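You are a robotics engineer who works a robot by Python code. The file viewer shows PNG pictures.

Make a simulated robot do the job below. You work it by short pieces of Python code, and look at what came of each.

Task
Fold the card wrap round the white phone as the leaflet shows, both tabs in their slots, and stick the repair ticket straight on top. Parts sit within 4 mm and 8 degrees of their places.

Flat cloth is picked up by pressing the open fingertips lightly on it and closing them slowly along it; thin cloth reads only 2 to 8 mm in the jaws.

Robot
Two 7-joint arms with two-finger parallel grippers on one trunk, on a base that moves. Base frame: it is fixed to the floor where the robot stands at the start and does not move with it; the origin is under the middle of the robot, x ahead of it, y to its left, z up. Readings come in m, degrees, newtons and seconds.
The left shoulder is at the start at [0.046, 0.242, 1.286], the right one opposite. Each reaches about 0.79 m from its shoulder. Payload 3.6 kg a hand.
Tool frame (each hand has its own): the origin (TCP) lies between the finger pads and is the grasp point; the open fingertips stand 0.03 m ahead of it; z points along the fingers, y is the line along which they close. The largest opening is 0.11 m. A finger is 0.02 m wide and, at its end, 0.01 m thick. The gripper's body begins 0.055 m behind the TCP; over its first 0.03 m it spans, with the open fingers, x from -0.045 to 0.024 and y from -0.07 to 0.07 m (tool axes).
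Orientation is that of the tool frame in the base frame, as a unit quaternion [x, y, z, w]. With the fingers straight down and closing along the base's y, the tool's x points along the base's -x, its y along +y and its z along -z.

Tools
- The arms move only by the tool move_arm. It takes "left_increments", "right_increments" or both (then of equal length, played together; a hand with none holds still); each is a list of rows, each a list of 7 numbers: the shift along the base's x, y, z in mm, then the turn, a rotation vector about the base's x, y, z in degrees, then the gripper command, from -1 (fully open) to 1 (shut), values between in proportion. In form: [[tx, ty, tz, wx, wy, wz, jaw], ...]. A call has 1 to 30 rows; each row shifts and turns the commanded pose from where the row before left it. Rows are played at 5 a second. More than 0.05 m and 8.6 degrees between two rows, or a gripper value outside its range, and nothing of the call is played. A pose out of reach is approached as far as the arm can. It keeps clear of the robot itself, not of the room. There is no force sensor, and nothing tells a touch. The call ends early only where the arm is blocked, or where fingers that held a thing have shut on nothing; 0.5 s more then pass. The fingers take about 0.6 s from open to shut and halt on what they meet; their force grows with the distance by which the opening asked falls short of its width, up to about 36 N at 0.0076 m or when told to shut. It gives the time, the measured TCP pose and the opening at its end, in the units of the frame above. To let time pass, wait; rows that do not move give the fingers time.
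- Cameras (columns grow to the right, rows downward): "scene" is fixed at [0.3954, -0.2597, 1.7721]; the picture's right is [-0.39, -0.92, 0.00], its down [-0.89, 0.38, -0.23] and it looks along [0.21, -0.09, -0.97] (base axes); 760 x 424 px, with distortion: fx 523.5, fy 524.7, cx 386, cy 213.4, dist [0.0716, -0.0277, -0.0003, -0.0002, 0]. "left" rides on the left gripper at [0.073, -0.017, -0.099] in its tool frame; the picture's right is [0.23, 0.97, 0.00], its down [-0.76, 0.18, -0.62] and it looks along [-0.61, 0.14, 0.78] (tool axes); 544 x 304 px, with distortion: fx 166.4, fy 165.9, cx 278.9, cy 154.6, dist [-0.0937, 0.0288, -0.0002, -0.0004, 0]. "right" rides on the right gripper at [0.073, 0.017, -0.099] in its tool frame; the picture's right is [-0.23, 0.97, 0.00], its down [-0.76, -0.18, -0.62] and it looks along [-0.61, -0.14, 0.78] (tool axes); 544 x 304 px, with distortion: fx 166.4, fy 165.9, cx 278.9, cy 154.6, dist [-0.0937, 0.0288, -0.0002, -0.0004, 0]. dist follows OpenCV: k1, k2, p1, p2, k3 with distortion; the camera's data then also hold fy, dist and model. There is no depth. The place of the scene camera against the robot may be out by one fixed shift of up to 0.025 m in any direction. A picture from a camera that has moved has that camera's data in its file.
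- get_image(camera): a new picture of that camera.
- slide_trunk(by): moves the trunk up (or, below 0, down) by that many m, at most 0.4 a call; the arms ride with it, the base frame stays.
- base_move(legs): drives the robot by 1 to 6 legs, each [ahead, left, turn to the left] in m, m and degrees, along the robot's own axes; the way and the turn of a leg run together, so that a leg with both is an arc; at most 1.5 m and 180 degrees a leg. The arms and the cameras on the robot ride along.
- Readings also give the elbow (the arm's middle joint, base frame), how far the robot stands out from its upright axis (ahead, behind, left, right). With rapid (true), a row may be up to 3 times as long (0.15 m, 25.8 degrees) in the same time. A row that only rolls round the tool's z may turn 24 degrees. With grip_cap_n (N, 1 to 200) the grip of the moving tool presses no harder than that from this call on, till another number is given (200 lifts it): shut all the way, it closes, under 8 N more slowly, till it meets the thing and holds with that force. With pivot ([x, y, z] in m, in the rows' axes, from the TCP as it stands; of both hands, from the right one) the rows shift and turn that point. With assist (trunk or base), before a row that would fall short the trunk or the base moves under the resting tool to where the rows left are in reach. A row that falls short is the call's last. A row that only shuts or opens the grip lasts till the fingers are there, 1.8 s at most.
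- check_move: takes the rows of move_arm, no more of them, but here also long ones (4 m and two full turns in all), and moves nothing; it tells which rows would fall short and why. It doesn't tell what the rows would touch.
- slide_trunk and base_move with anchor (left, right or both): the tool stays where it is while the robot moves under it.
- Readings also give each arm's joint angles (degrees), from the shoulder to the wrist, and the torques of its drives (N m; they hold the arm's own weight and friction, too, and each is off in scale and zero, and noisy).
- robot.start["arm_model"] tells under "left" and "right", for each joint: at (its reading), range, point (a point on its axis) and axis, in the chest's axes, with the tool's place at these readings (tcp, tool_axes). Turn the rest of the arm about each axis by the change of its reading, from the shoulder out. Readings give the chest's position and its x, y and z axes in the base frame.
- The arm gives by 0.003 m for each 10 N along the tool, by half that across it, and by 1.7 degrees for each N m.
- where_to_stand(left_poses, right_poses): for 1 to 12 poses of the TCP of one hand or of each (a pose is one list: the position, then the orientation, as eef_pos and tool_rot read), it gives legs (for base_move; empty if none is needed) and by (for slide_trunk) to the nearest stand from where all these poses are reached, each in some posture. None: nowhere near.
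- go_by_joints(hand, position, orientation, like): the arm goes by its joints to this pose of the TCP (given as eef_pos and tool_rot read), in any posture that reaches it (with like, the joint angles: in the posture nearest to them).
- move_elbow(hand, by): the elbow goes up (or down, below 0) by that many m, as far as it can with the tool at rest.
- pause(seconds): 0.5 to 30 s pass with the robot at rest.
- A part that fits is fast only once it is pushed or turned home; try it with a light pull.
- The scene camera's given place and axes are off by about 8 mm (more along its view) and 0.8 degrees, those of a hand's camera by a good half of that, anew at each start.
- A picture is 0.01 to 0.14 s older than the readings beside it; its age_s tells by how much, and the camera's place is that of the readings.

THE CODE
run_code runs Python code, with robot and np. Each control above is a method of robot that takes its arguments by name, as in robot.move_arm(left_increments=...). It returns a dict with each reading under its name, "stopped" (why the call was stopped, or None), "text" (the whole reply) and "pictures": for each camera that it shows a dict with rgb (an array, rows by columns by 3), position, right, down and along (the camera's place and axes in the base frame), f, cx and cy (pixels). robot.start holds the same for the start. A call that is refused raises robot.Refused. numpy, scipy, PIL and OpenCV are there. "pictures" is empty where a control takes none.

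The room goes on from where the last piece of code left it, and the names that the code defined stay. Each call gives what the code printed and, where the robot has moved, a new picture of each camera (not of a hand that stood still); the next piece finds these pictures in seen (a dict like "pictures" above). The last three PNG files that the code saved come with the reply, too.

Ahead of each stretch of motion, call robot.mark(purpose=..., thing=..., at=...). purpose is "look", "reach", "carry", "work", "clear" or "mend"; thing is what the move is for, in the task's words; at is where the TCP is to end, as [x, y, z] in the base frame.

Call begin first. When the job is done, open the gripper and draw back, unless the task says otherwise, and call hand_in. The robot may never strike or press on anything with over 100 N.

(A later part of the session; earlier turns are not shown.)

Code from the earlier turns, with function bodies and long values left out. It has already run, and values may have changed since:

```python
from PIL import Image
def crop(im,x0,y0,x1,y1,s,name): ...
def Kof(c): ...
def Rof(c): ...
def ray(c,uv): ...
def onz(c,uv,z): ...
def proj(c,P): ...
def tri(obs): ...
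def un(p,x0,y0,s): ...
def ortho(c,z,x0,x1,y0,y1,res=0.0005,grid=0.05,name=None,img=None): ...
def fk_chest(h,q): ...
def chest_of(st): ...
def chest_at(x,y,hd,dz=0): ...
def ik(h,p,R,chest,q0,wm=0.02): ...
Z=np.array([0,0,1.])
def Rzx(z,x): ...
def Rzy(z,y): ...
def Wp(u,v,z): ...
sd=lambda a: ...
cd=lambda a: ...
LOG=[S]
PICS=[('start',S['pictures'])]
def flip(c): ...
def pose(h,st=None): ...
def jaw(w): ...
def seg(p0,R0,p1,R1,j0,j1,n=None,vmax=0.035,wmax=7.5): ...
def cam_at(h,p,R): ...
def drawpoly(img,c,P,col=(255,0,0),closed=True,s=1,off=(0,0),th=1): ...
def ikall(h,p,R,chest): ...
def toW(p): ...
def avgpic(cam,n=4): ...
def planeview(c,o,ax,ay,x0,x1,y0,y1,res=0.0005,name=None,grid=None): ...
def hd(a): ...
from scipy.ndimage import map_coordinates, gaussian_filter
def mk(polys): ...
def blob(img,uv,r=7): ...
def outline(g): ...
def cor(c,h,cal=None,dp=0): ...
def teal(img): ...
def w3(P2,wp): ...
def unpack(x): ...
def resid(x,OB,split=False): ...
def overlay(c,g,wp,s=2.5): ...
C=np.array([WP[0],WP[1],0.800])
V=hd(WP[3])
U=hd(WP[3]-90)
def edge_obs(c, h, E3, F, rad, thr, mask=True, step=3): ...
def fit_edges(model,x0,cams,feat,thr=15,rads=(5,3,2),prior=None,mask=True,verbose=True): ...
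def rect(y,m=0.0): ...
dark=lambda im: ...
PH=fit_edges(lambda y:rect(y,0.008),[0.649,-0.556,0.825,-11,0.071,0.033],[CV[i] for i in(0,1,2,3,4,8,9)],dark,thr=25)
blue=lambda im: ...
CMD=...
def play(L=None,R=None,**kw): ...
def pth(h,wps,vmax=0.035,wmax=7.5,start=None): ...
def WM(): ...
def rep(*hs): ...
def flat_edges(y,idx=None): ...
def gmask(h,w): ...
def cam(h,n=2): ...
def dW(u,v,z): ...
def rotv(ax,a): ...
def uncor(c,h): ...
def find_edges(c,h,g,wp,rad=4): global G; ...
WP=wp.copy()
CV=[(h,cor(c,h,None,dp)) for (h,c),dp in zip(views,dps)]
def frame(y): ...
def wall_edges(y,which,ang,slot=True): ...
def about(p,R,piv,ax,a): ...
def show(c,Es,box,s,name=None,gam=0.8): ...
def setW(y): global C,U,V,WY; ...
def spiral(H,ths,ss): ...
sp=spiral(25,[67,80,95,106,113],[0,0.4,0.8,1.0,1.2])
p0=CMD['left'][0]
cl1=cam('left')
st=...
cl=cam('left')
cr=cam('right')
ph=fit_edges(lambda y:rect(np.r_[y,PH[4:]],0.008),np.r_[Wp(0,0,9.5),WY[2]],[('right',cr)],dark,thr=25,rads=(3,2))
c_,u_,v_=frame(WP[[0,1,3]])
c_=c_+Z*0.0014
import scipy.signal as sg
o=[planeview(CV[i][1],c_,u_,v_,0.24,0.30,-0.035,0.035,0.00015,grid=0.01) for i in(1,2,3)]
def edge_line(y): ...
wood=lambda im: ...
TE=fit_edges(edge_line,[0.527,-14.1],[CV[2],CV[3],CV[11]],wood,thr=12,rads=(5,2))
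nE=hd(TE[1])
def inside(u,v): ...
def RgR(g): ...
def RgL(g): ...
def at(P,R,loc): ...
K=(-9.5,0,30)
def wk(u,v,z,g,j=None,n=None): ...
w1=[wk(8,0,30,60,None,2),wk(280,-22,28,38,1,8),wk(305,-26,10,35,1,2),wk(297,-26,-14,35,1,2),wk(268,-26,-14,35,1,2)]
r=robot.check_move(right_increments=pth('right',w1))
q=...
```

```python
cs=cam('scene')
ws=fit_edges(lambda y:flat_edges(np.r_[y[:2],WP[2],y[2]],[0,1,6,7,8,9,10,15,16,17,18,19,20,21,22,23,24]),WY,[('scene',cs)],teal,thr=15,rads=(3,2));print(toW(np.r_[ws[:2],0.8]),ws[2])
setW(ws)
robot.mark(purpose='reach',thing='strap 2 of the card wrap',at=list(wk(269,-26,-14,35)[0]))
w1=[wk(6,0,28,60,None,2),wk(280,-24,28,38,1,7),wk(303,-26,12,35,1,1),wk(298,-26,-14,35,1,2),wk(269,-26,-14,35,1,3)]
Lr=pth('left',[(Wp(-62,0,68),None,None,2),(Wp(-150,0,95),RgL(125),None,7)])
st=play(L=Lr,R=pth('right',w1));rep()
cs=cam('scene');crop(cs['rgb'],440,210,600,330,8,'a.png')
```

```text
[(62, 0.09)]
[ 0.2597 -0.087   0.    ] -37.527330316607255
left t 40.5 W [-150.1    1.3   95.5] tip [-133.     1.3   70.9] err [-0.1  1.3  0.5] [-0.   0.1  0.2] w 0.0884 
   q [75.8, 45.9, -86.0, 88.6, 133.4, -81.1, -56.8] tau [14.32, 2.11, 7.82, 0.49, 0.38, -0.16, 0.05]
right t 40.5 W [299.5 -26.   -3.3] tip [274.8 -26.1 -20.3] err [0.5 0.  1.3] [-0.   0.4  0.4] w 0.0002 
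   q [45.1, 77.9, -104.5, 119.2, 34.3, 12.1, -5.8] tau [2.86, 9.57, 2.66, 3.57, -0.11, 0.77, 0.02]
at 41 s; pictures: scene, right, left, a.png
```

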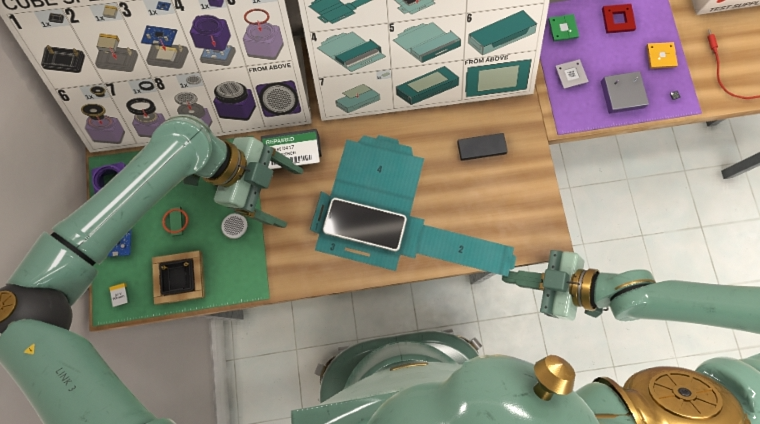

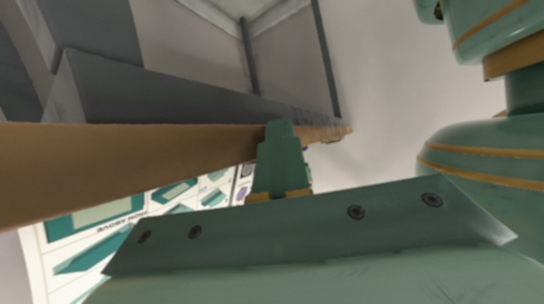

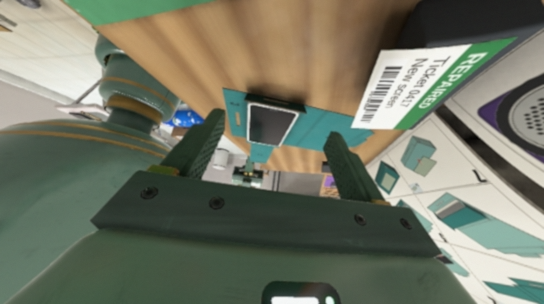

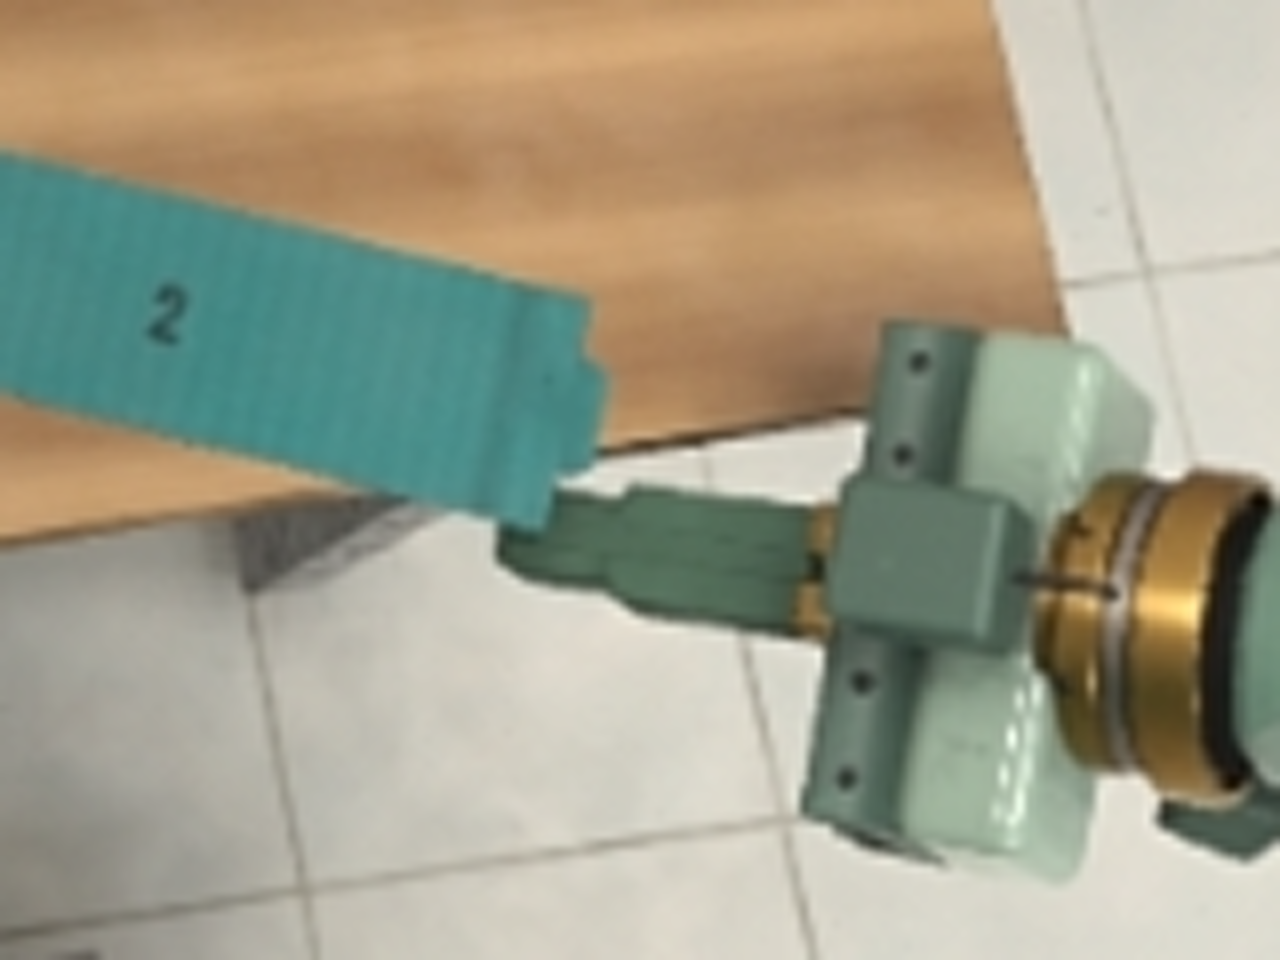

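```python
D={2:dict(h=78.5,L=[26.6,159.4,15.6,6.9],W=[(37.8,37.8),(27.9,27.9),(27.9,27.9),(14.6,12.2)]),
   4:dict(h=41.0,L=[30.0,84.8,16.5,7.7],W=[(77.8,77.8),(77.8,77.8),(55.9,47.9),(23.2,19.8)]),
   1:dict(h=78.5,L=[25.9],W=[(37.8,37.8)],slot=(8.2,14.6,16.1)),
   3:dict(h=41.0,L=[28.5],W=[(77.8,77.8)],slot=(8.9,15.0,23.9))}
def axes_of(k,y=None):
    c,u,v=frame(WY if y is None else y);return c,{1:-u,2:u,3:-v,4:v}[k],(v if k<3 else u)
def chain2d(k,ph):
    P=[np.array([D[k]['h'],0.75])]
    for L,a in zip(D[k]['L'],ph): P.append(P[-1]+L*np.array([cd(a),sd(a)]))
    return np.array(P)
def chain(k,ph,y=None,creases=False,only=None):
    c,d,s=axes_of(k,y);P=chain2d(k,ph);E=[];X=lambda p,w:c+(d*p[0]+Z*p[1]+s*w)/1000;W=D[k]['W']
    for i,a in enumerate(ph):
        if only is not None and i not in only: continue
        e=d*cd(a)+Z*sd(a)
        for sg_ in(-1,1): E.append((X(P[i],sg_*W[i][0]),X(P[i+1],sg_*W[i][1]),sg_*s))
        if i==len(W)-1 or creases: E.append((X(P[i+1],-W[i][1]),X(P[i+1],W[i][1]),e))
        elif W[i][1]>W[i+1][0]+1:
            for sg_ in(-1,1): E.append((X(P[i+1],sg_*W[i][1]),X(P[i+1],sg_*W[i+1][0]),e))
    if 'slot' in D[k]:
        sa,sb,sw=D[k]['slot'];e2=np.array([cd(ph[0]),sd(ph[0])]);a_,b_=P[0]+e2*sa,P[0]+e2*sb
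        E+=[(X(a_,-sw),X(a_,sw),e),(X(b_,-sw),X(b_,sw),-e),(X(a_,-sw),X(b_,-sw),s),(X(a_,sw),X(b_,sw),-s)]
    return E
def arcK(a,g,r=148,v=-22): return wk(95+r*cd(a),v,8+r*sd(a),g,None,1)
w2=[wk(269,-26,-3,35,None,1),wk(265,-25,8,35,None,1),wk(258,-23,20,35,None,1),wk(249,-22,36,35,None,1)]+[arcK(a,g,r) for a,g,r in((19,36,153),(29,38,150),(40,41,148),(51,44,148),(62,48,148),(73,52,148),(84,56,148),(95,59,148))]
w3_=[arcK(a,g) for a,g in((106,62),(118,64),(130,66),(142,68),(153,70),(163,72),(171,74),(177,75))]
print(robot.check_move(right_increments=pth('right',w2+w3_))['text'])
robot.mark(purpose='work',thing='strap 2 of the card wrap',at=list(w3_[-1][0]))
st=play(R=pth('right',w2));rep('right')
```

```text
right hand would fall short: row 8, 9, 10, 11 (row 8: joint 4 at its end (1 is at the shoulder); short by 0.025 m and 2.0 degrees; another posture of the arm reaches the last pose; with assist the robot looks for a place from which the rows are in reach)
right t 42.5 W [234.6 -21.3 120. ] tip [212.1 -21.5 100.2] err [129.    0.7 -56.3] [-0.3 17.8  0. ] w 0.0002 
   q [76.4, 80.5, -112.7, 143.8, 46.9, -23.8, 18.9] tau [3.51, 3.24, 3.61, 3.33, -0.26, 0.86, 0.02]
at 43 s; pictures: scene, right
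```

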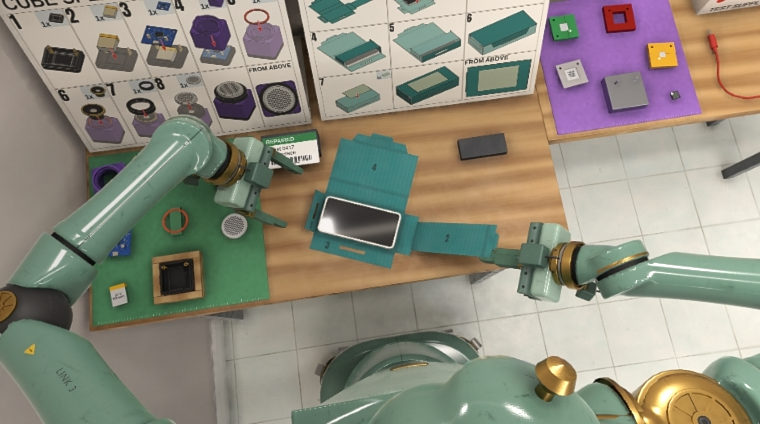

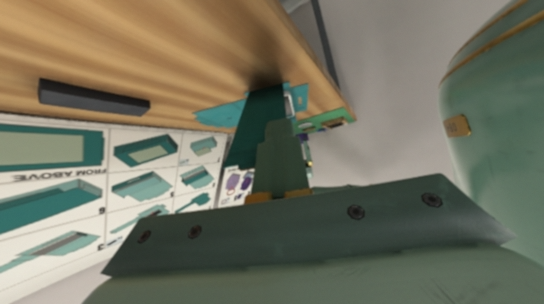

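```python
print(LOG[-1]['text'])
CMD['right']=pose('right')
FL=[0,1,2,14,15,16,17,18,19,20,21,22,23,24,32,33,34,35]
def locate(cs,idx=FL,rads=(7,4,2),y0=None):
    ws=fit_edges(lambda y:flat_edges(np.r_[y[:2],WP[2],y[2]],idx),WY if y0 is None else y0,[('scene',cs)],teal,thr=15,rads=rads);print('wrap',toW(np.r_[ws[:2],0.8]),ws[2]);return ws
def phone(cams,rads=(3,2)):
    ph=fit_edges(lambda y:rect(np.r_[y[:2],0.8105,y[2],PH[4:]],0.008),WY,cams,dark,thr=20,rads=rads);print('phone',toW(np.r_[ph[:2],0.8]),ph[2]-WY[2]);return ph
cs=cam('scene');cl=cam('left');cr=cam('right')
setW(locate(cs));phone([('scene',cs)]);rep('right')
a=fit_edges(lambda y:chain(2,[y[0],y[1],y[1],y[1]]),[20,45],[('scene',cs)],teal,thr=12,rads=(6,3,2));print(a)
E=chain(2,[a[0],a[1],a[1],a[1]],creases=True)
show(cs,[E],(390,190,560,300),8,'a.png');show(cr,[E],(180,60,380,210),7,'b.png',0.6);show(cl,[E],(200,80,340,190),9,'c.png',0.6);
```

```text
t: 42.5
left_eef_pos: [0.6857, -0.167, 0.8956]
left_tool_rot: [0.855, 0.423, -0.269, 0.133]
left_grip_width: 0.0884
left_joint angles: [75.7, 45.8, -86.0, 88.5, 133.4, -81.1, -56.9]
left_joint torques: [14.78, 2.18, 7.73, 0.43, 0.38, -0.15, 0.07]
left_elbow: [0.578, 0.1411, 1.1203]
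right_eef_pos: [0.4337, -0.4582, 0.92]
right_tool_rot: [-0.402, 0.817, 0.185, 0.369]
right_grip_width: 0.0002
right_joint angles: [76.4, 80.5, -112.7, 143.8, 46.9, -23.8, 18.9]
right_joint torques: [3.51, 3.24, 3.61, 3.33, -0.26, 0.86, 0.02]
right_elbow: [0.1867, -0.7806, 1.1713]
right hand out of reach, approached as far as the arm can: row 8 (row 8: joint 4 at its end (1 is at the shoulder); short by 0.024 m and 2.0 degrees)
right joints allow a turn about the tool's z of: [160.0, -210.0]
trunk travel left (down, up): [-0.32, 0.443]
robot x, y, heading: [0.19, -0.2204, -14.1]
stands out: [0.573, 0.296, 0.513, 0.611]
chest position: [0.235, -0.2313, 1.2066]
chest axes: [[0.9612, -0.243, -0.1302], [0.2452, 0.9695, 0.0003], [0.1262, -0.0322, 0.9915]]
[(105, 0.09)]
wrap [-10.4453   1.1072   0.    ] -37.22211421875253
[(48, 0.14)]
phone [ 0.6726 -0.0862  0.    ] 0.03443068246614445
right t 42.5 W [245.  -23.7 120. ] tip [222.4 -23.7 100.2] err [0. 0. 0.] [0. 0. 0.] w 0.0002 
   q [76.4, 80.5, -112.7, 143.8, 46.9, -23.8, 18.9] tau [3.51, 3.24, 3.61, 3.33, -0.26, 0.86, 0.02]
[(60, 0.21)]
[ 6.0867 43.3087]
at 43 s; pictures: a.png, b.png, c.png
```

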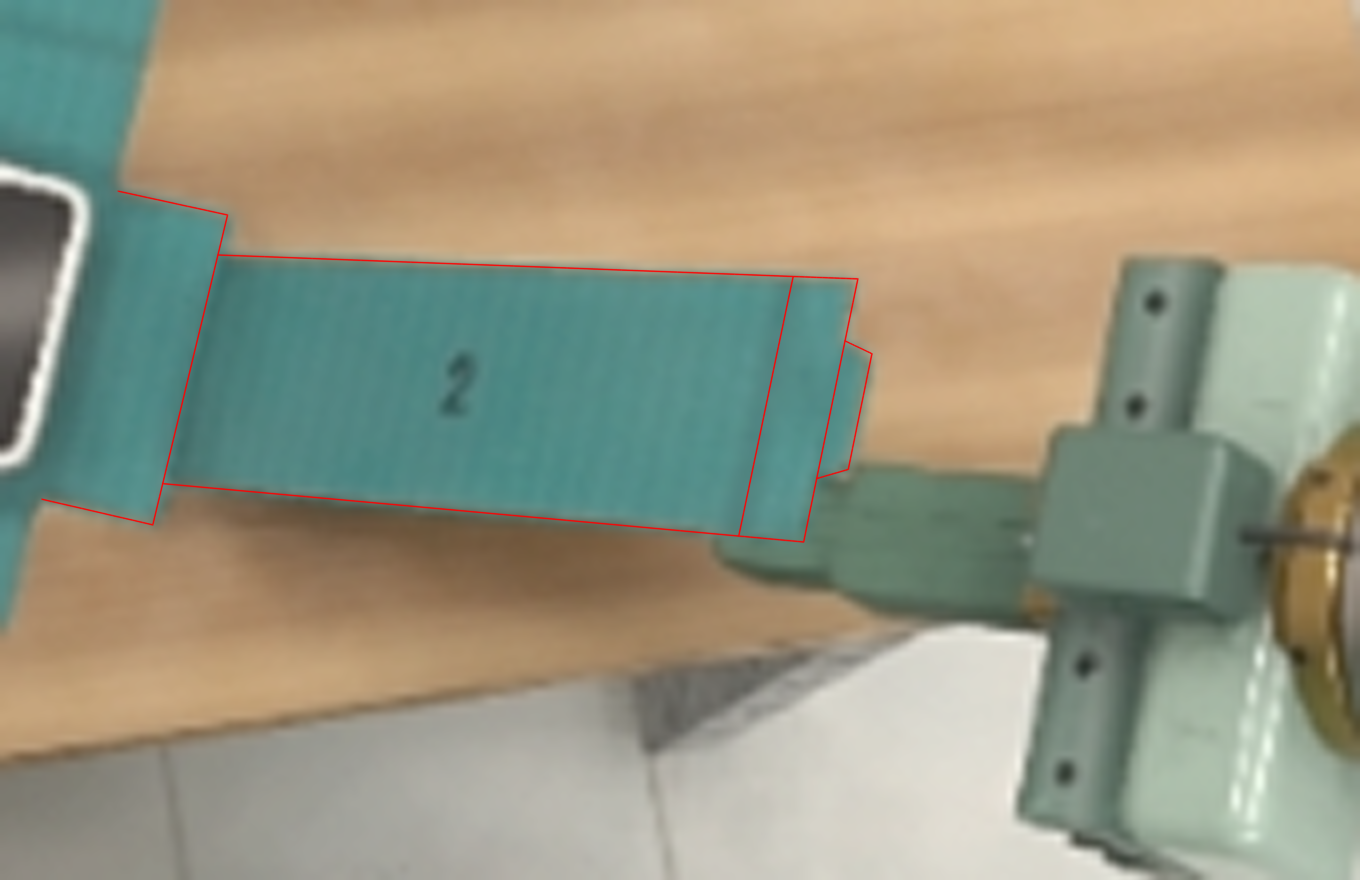

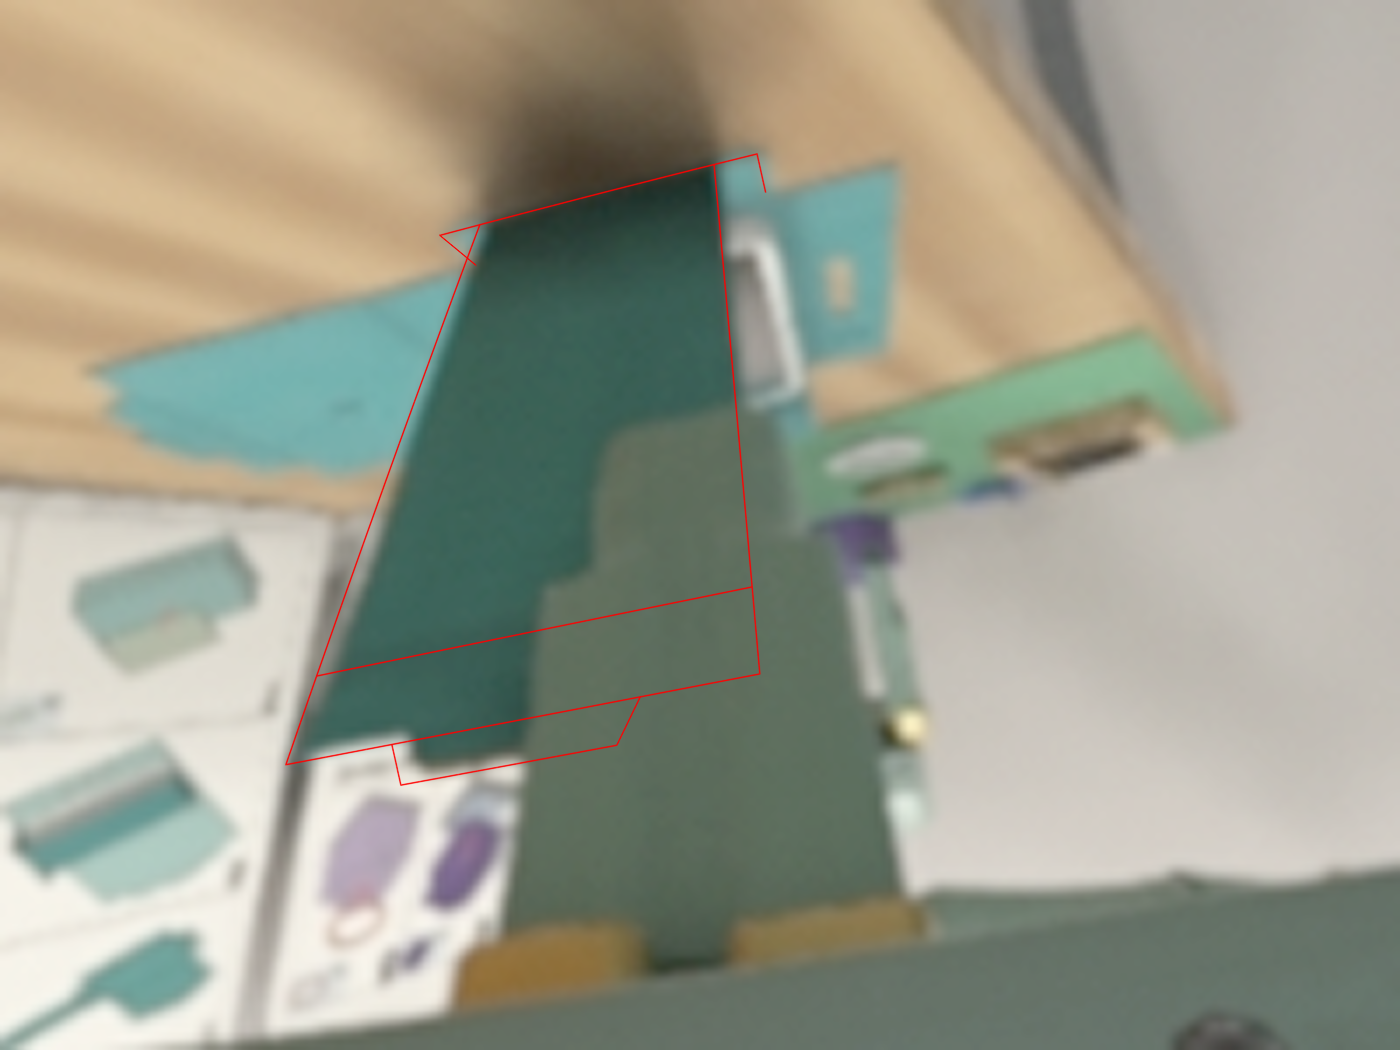

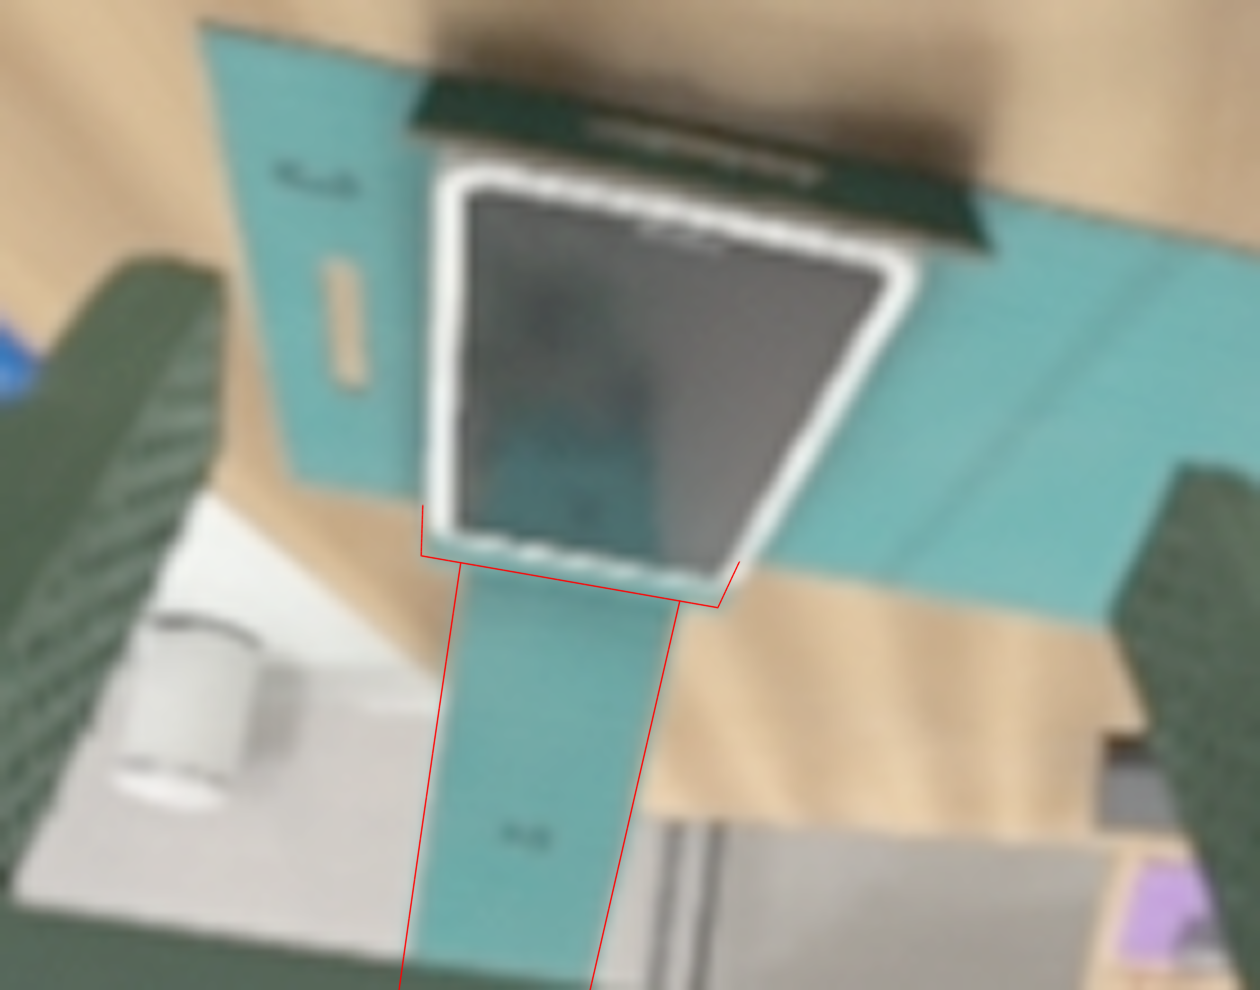

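```python
robot.mark(purpose='work',thing='strap 2 of the card wrap',at=list(pose('right')[0]))
st=robot.slide_trunk(by=0.08,anchor='both');LOG.append(st);print(st['stopped'])
rep()
CMD={h:pose(h) for h in('left','right')}
KO=(9.5,0,30)
def wl_(u,v,z,g,j=None,n=None,loc=KO): return (at(Wp(u,v,z),RgL(g),loc),RgL(g),j,n)
robot.mark(purpose='work',thing='card wrap (hold it down)',at=list(wl_(-68,0,1.4,130)[0]))
st=play(L=pth('left',[wl_(-76,0,18,130,jaw(0.094),3),wl_(-68,0,5,130,None,1),wl_(-68,0,-1.5,130,None,2)]));rep()
```

```text
None
left t 44.6 W [-138.     0.3   93.5] tip [-120.8    0.3   68.9] err [ 1.6  0.7 -1.5] [-0.   0.1  0.2] w 0.0884 
   q [66.0, 37.7, -87.3, 72.0, 132.2, -77.3, -69.5] tau [15.49, 2.62, 7.09, 0.64, 0.31, -0.22, 0.11]
right t 44.6 W [244.5 -23.9 120.1] tip [221.8 -23.9 100.4] err [-0.5 -0.1  0.1] [-0.   0.3 -0.1] w 0.0002 
   q [60.2, 70.8, -109.1, 128.8, 29.0, -14.8, 26.3] tau [5.08, 5.52, 3.31, 3.77, -0.15, 0.65, 0.05]
left t 46.2 W [-80.9   0.1  30.6] tip [-61.5   0.2   7.7] err [-0.9  0.1  3. ] [ 0.1 -0.3  0.1] w 0.0924 
   q [57.0, 28.9, -84.7, 62.8, 131.0, -71.9, -76.8] tau [13.38, 2.25, 5.18, 0.64, -0.1, -0.08, 0.07]
right t 46.2 W [244.8 -22.5 122.3] tip [222.2 -22.4 102.6] err [0.3 1.4 2.2] [ 0.1 -0.  -0. ] w 0.0002 
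   q [60.2, 70.9, -109.1, 128.8, 29.0, -14.8, 26.3] tau [4.25, 4.65, 3.52, 3.45, -0.25, 0.81, 0.03]
at 46 s; pictures: scene, left
```

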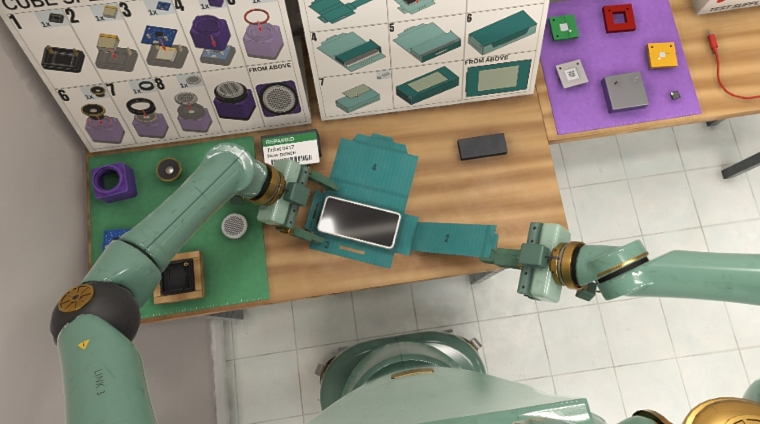

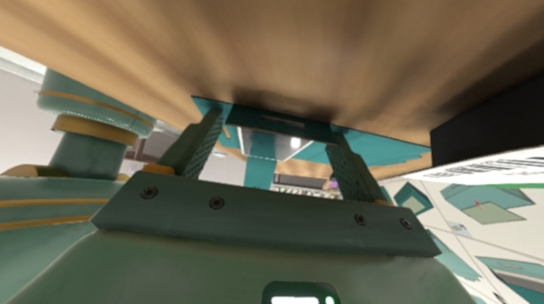

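```python
def wr_(u,v,z,g,j=None,n=None,loc=K): return (at(Wp(u,v,z),RgR(g),loc),RgR(g),j,n)
def strap_pt(p1,p2,s,off=0.):
    P=chain2d(2,[p1])[1];return P+s*np.array([cd(p2),sd(p2)])+off*np.array([sd(p2),-cd(p2)])
def push(p1,p2,g,v=-20):
    if p2-g<=90: q=strap_pt(p1,p2,152,.8);return wr_(q[0],v,q[1],g,None,1,K)
    q=strap_pt(p1,p2,133,.8);return wr_(q[0],v,q[1],g,None,1,KO)
def go(L=None,R=None,**kw):
    a={}
    n=max(len(L or []),len(R or []))
    if L: a['left_increments']=(L+[[0,0,0,0,0,0,L[-1][6]]]*(n-len(L)))[:30]
    if R: a['right_increments']=(R+[[0,0,0,0,0,0,R[-1][6]]]*(n-len(R)))[:30]
    t=robot.check_move(**a)['text']
    if not t.startswith('every row'): raise RuntimeError(t)
    return play(L=L,R=R,**kw)
w=[push(*a) for a in((10,50,43,-22),(15,60,46,-21),(21,72,49,-20),(27,85,52,-18),(32,98,54,-16),(36,111,56,-14),(38,124,58,-12),(38,137,59,-12),(38,150,60,-12),(38,162,60,-12),(38,172,60,-12),(38,178,60,-12),(38,181,60,-12))]
robot.mark(purpose='work',thing='strap 2 of the card wrap',at=list(w[-1][0]))
st=go(R=pth('right',w));rep()
cs=cam('scene');cl=cam('left');cr=cam('right')
E=chain(2,[38,181,181,181],creases=True);E1=chain(1,[55])
show(cs,[E,E1],(290,170,460,280),8,'a.png');show(cr,[E,E1],(130,0,430,210),5,'b.png',0.6);show(cl,[E,E1],(200,80,360,200),8,'c.png',0.6);
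```

```text
left t 49.2 W [-81.    0.2  30.6] tip [-61.6   0.2   7.7] err [-1.   0.2  3. ] [-0.1 -0.3  0.1] w 0.0924 
   q [56.8, 28.6, -84.7, 62.2, 131.1, -72.0, -77.2] tau [13.01, 1.35, 5.59, 0.2, -0.12, -0.17, 0.04]
right t 49.2 W [-26.1 -13.3  45.8] tip [-40.9 -13.3  19.7] err [ 0.7 -1.3 -0.5] [ 0.2 -0.3  0.4] w 0.0002 
   q [67.2, 10.1, -107.6, 84.1, 62.5, -45.5, 36.2] tau [8.99, -2.42, 4.89, 2.72, -0.29, 0.37, 0.06]
at 49 s; pictures: scene, right, a.png, b.png, c.png
```

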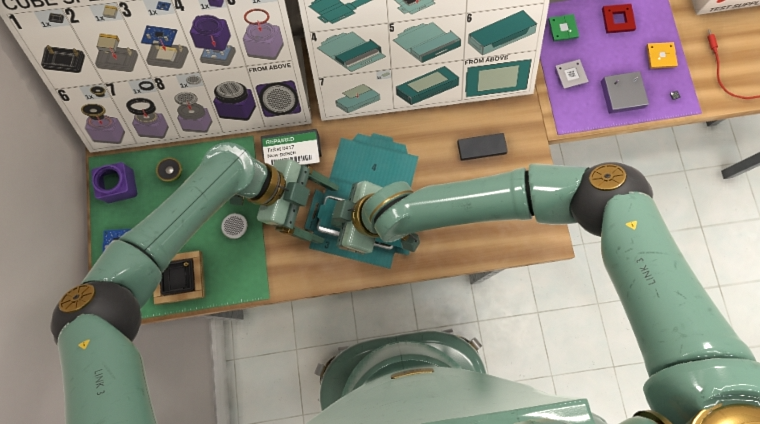

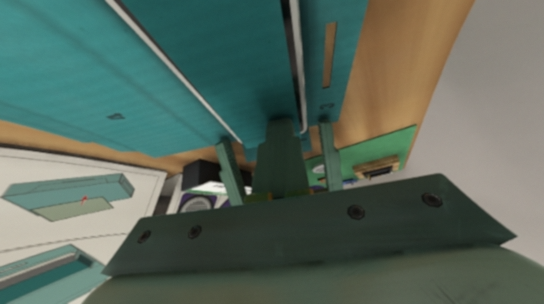

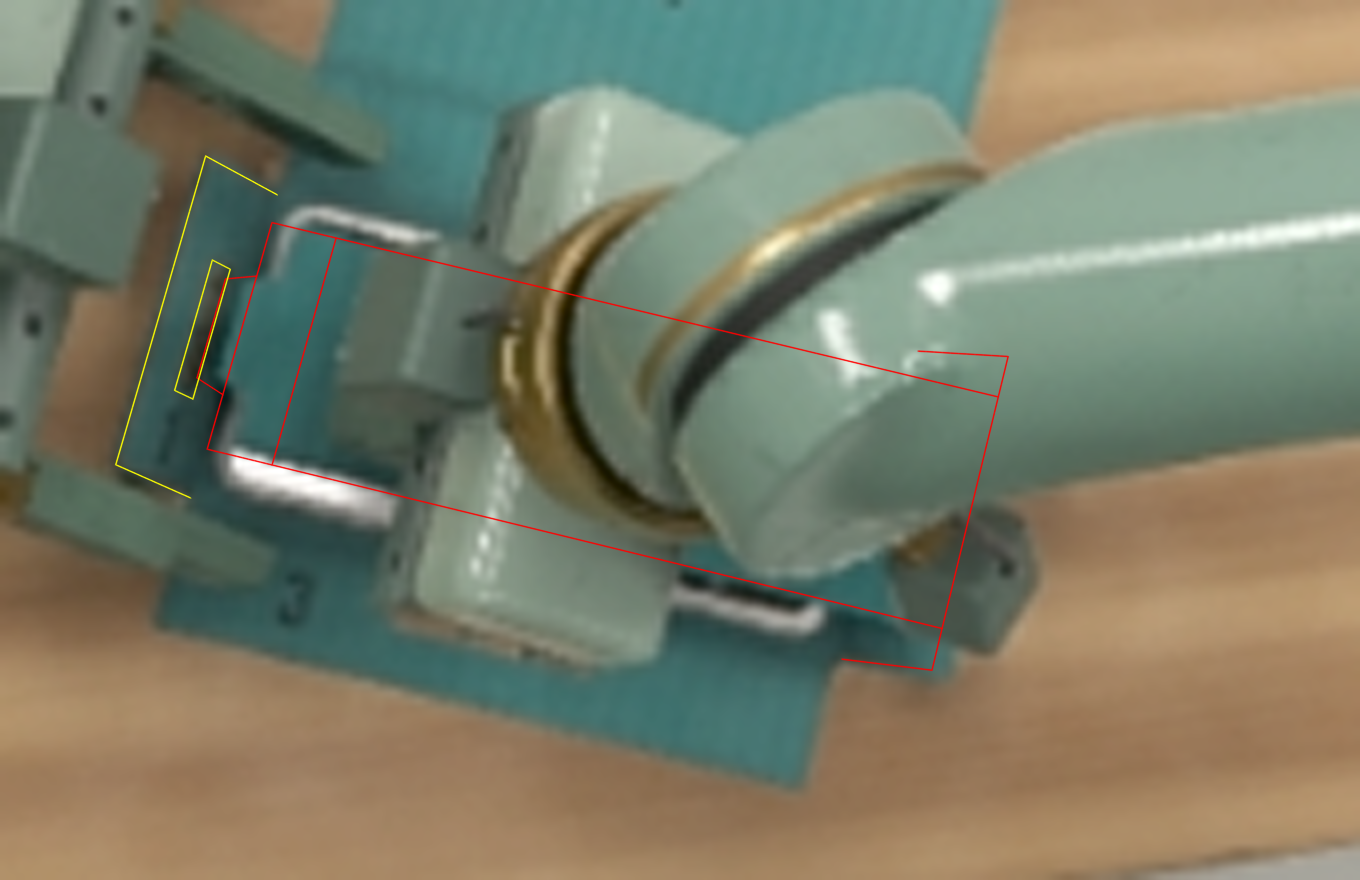

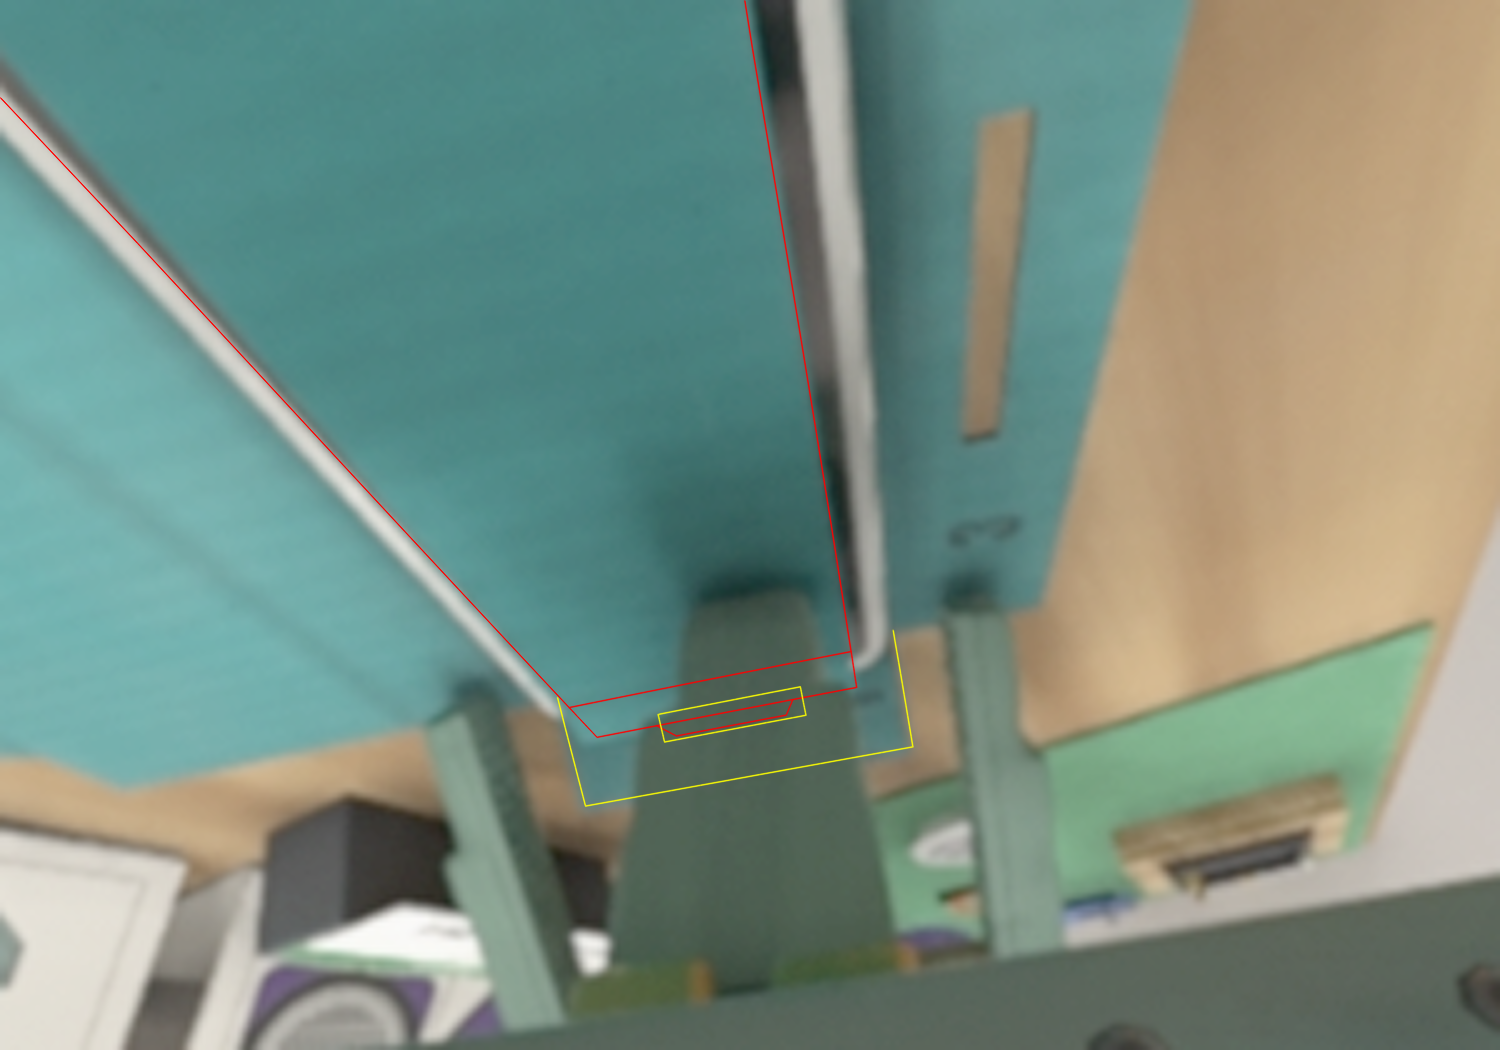

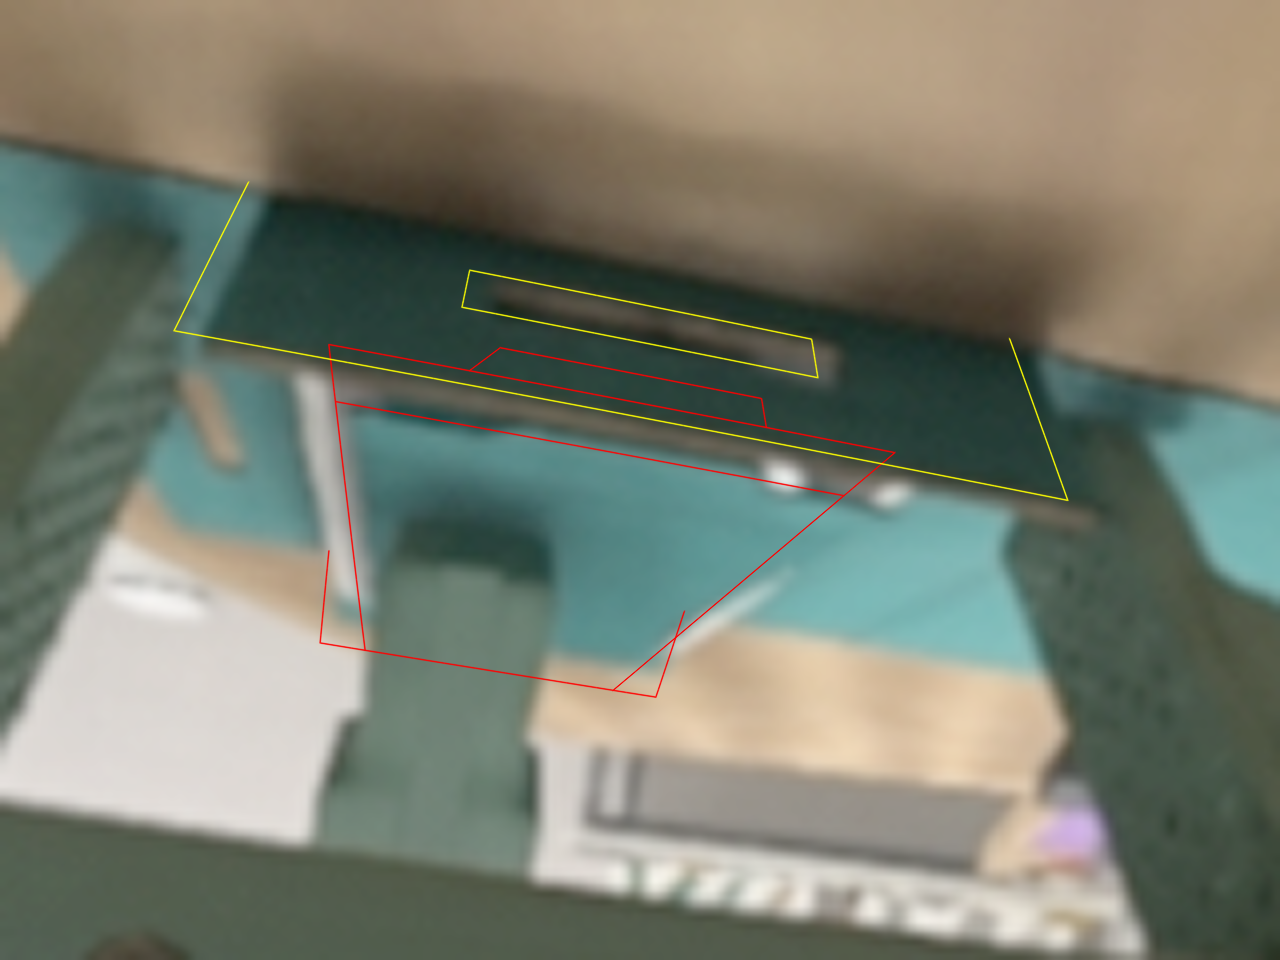

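```python
a=fit_edges(lambda y:chain(2,[y[0],y[1],y[1],y[1]],only=[1,2,3]),[18,178],[('scene',cs)],teal,thr=12,rads=(2,2));print(a)
w=[push(*a) for a in((18,172,60,-12),(18,160,59,-12),(18,145,57,-11),(16,130,54,-9),(12,115,51,-6),(8,100,48,-3),(4,86,45,-1),(2,76,43,0))]
robot.mark(purpose='work',thing='strap 2 of the card wrap',at=list(w[-1][0]))
st=go(R=pth('right',w));rep()
cs=cam('scene');cl=cam('left');cr=cam('right')
E=chain(2,[0,90,90,90],creases=True);E2=chain(2,[0,105,105,105],creases=True)
show(cs,[E,E2],(290,170,460,280),8,'a.png');show(cr,[E,E2],(130,0,430,210),5,'b.png',0.6);
```

```text
[(6, 0.29)]
[  0.3919 173.1641]
left t 51.4 W [-81.    0.2  30.6] tip [-61.6   0.2   7.7] err [-1.   0.2  3. ] [ 0.1 -0.3  0.1] w 0.0924 
   q [56.9, 28.7, -84.7, 62.4, 131.1, -71.9, -77.0] tau [13.01, 1.45, 5.31, 0.23, -0.1, -0.29, -0.01]
right t 51.4 W [171.9  -0.6 163. ] tip [150.1  -0.7 142.4] err [ 0.9 -0.6  0.5] [ 0.1 -0.3  0.2] w 0.0002 
   q [69.6, 59.6, -105.4, 129.0, 46.4, -29.8, 29.6] tau [6.22, 2.26, 4.5, 2.98, -0.3, 0.74, 0.06]
at 51 s; pictures: scene, right, a.png, b.png
```

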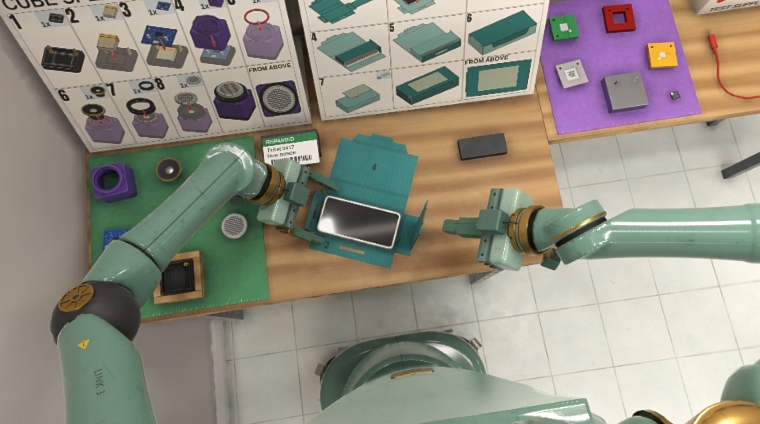

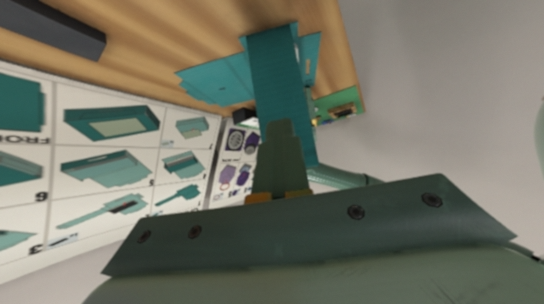

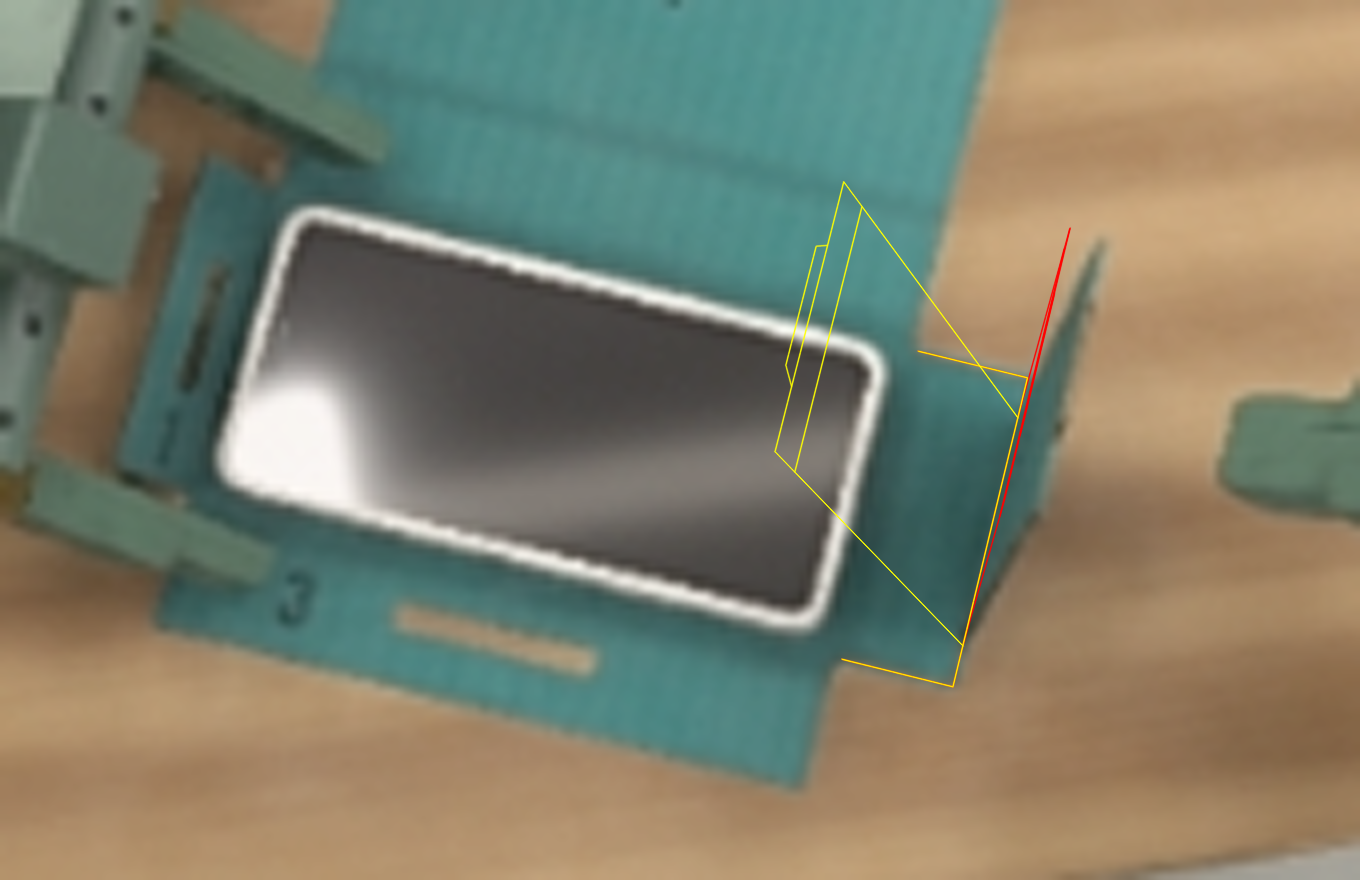

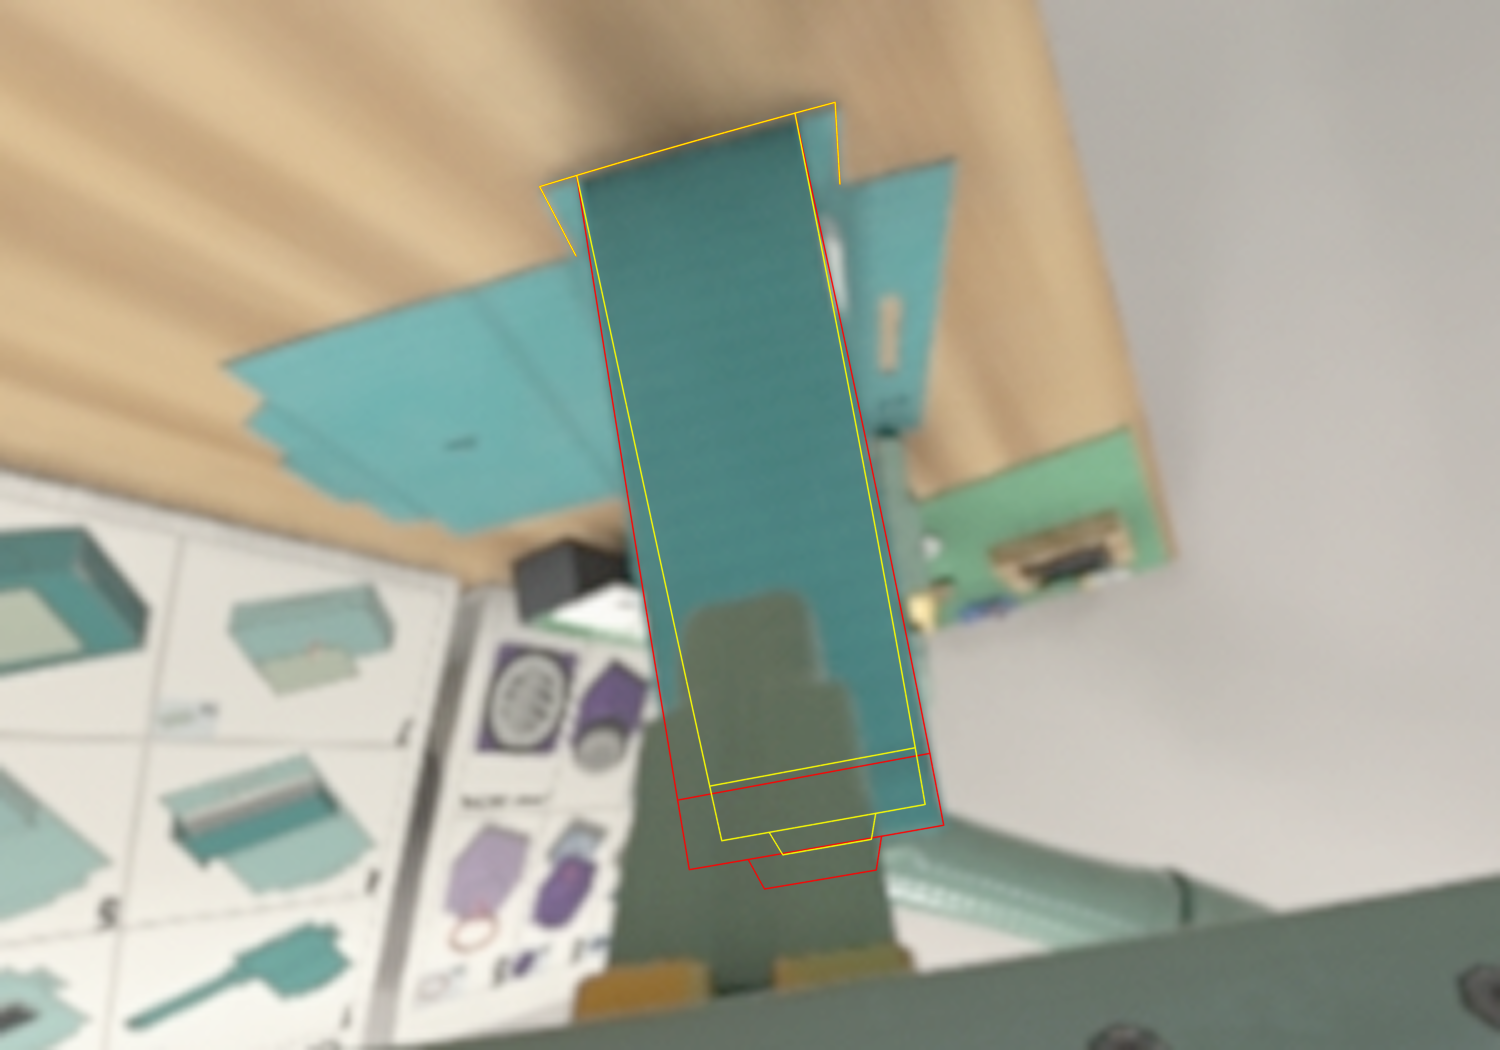

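```python
a=fit_edges(lambda y:chain(2,[y[0],y[1],y[1],y[1]],only=[1,2]),[1,88],[('scene',cs)],teal,thr=12,rads=(2,2),prior=np.array([1,5]));print(a)
P1,P2=1.0,88.0
def sp3(s,n,v=0,p1=None,p2=None):
    q=strap_pt(P1 if p1 is None else p1,P2 if p2 is None else p2,s,-n);return q[0],v,q[1]
TC=(0,0,30)
wR=[wr_(*sp3(174,-14),18,jaw(0.074),4,TC),wr_(*sp3(168.8,7),18,None,2,TC)]
robot.mark(purpose='reach',thing='end flap of strap 2',at=list(wR[-1][0]))
wL=[wl_(-72,0,30,130,None,2),wl_(-40,0,90,122,jaw(0.06),2),wl_(60,0,192,95,1,5)]
st=go(L=pth('left',wL),R=pth('right',wR));rep()
cs=cam('scene');cl=cam('left');cr=cam('right')
E=chain(2,[P1,P2,P2,P2],creases=True)
def fingers(h,w=None,st=None,pz=None):
    p,R=pz or pose(h,st);w=(st or LOG[-1])[h+'_grip_width'] if w is None else w;E=[]
    for s in(-1,1):
        Q=[p+R@np.array(q) for q in([.0095,s*w/2,0],[.0095,s*w/2,.03],[-.0095,s*w/2,.03],[-.0095,s*w/2,0])]
        E+=list(zip(Q[:-1],Q[1:]))
        for x_ in(-.0095,.0095): E.append((p+R@[x_,s*w/2,.03],p+R@[x_,s*(w/2+.01),.03]))
    return E
show(cl,[E,fingers('right')],(180,60,400,210),6,'a.png',.6);show(cr,[E,fingers('left')],(180,60,400,210),6,'b.png',0.6);
```

```text
[(10, 0.43)]
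[ 1.0415 88.0877]
left t 53.6 W [ 66.6   0.3 225.2] tip [ 69.3   0.4 195.3] err [-0.2  0.3  2.5] [ 0.2 -0.1  0. ] w 0.0653 
   q [95.6, 11.8, -104.6, 100.5, 115.2, -84.2, -0.7] tau [14.51, -0.45, 7.95, -1.4, -0.15, -0.3, 0.02]
right t 53.6 W [134.3   0.7 179.2] tip [105.7   0.6 169.9] err [ 1.7  0.7 -0.2] [ 0.2 -0.1  0.3] w 0.0737 
   q [43.6, 57.4, -83.5, 120.9, 22.2, -2.5, 26.3] tau [6.07, 5.28, 4.05, 4.11, -0.1, 0.8, 0.04]
at 55 s; pictures: scene, right, left, a.png, b.png
```

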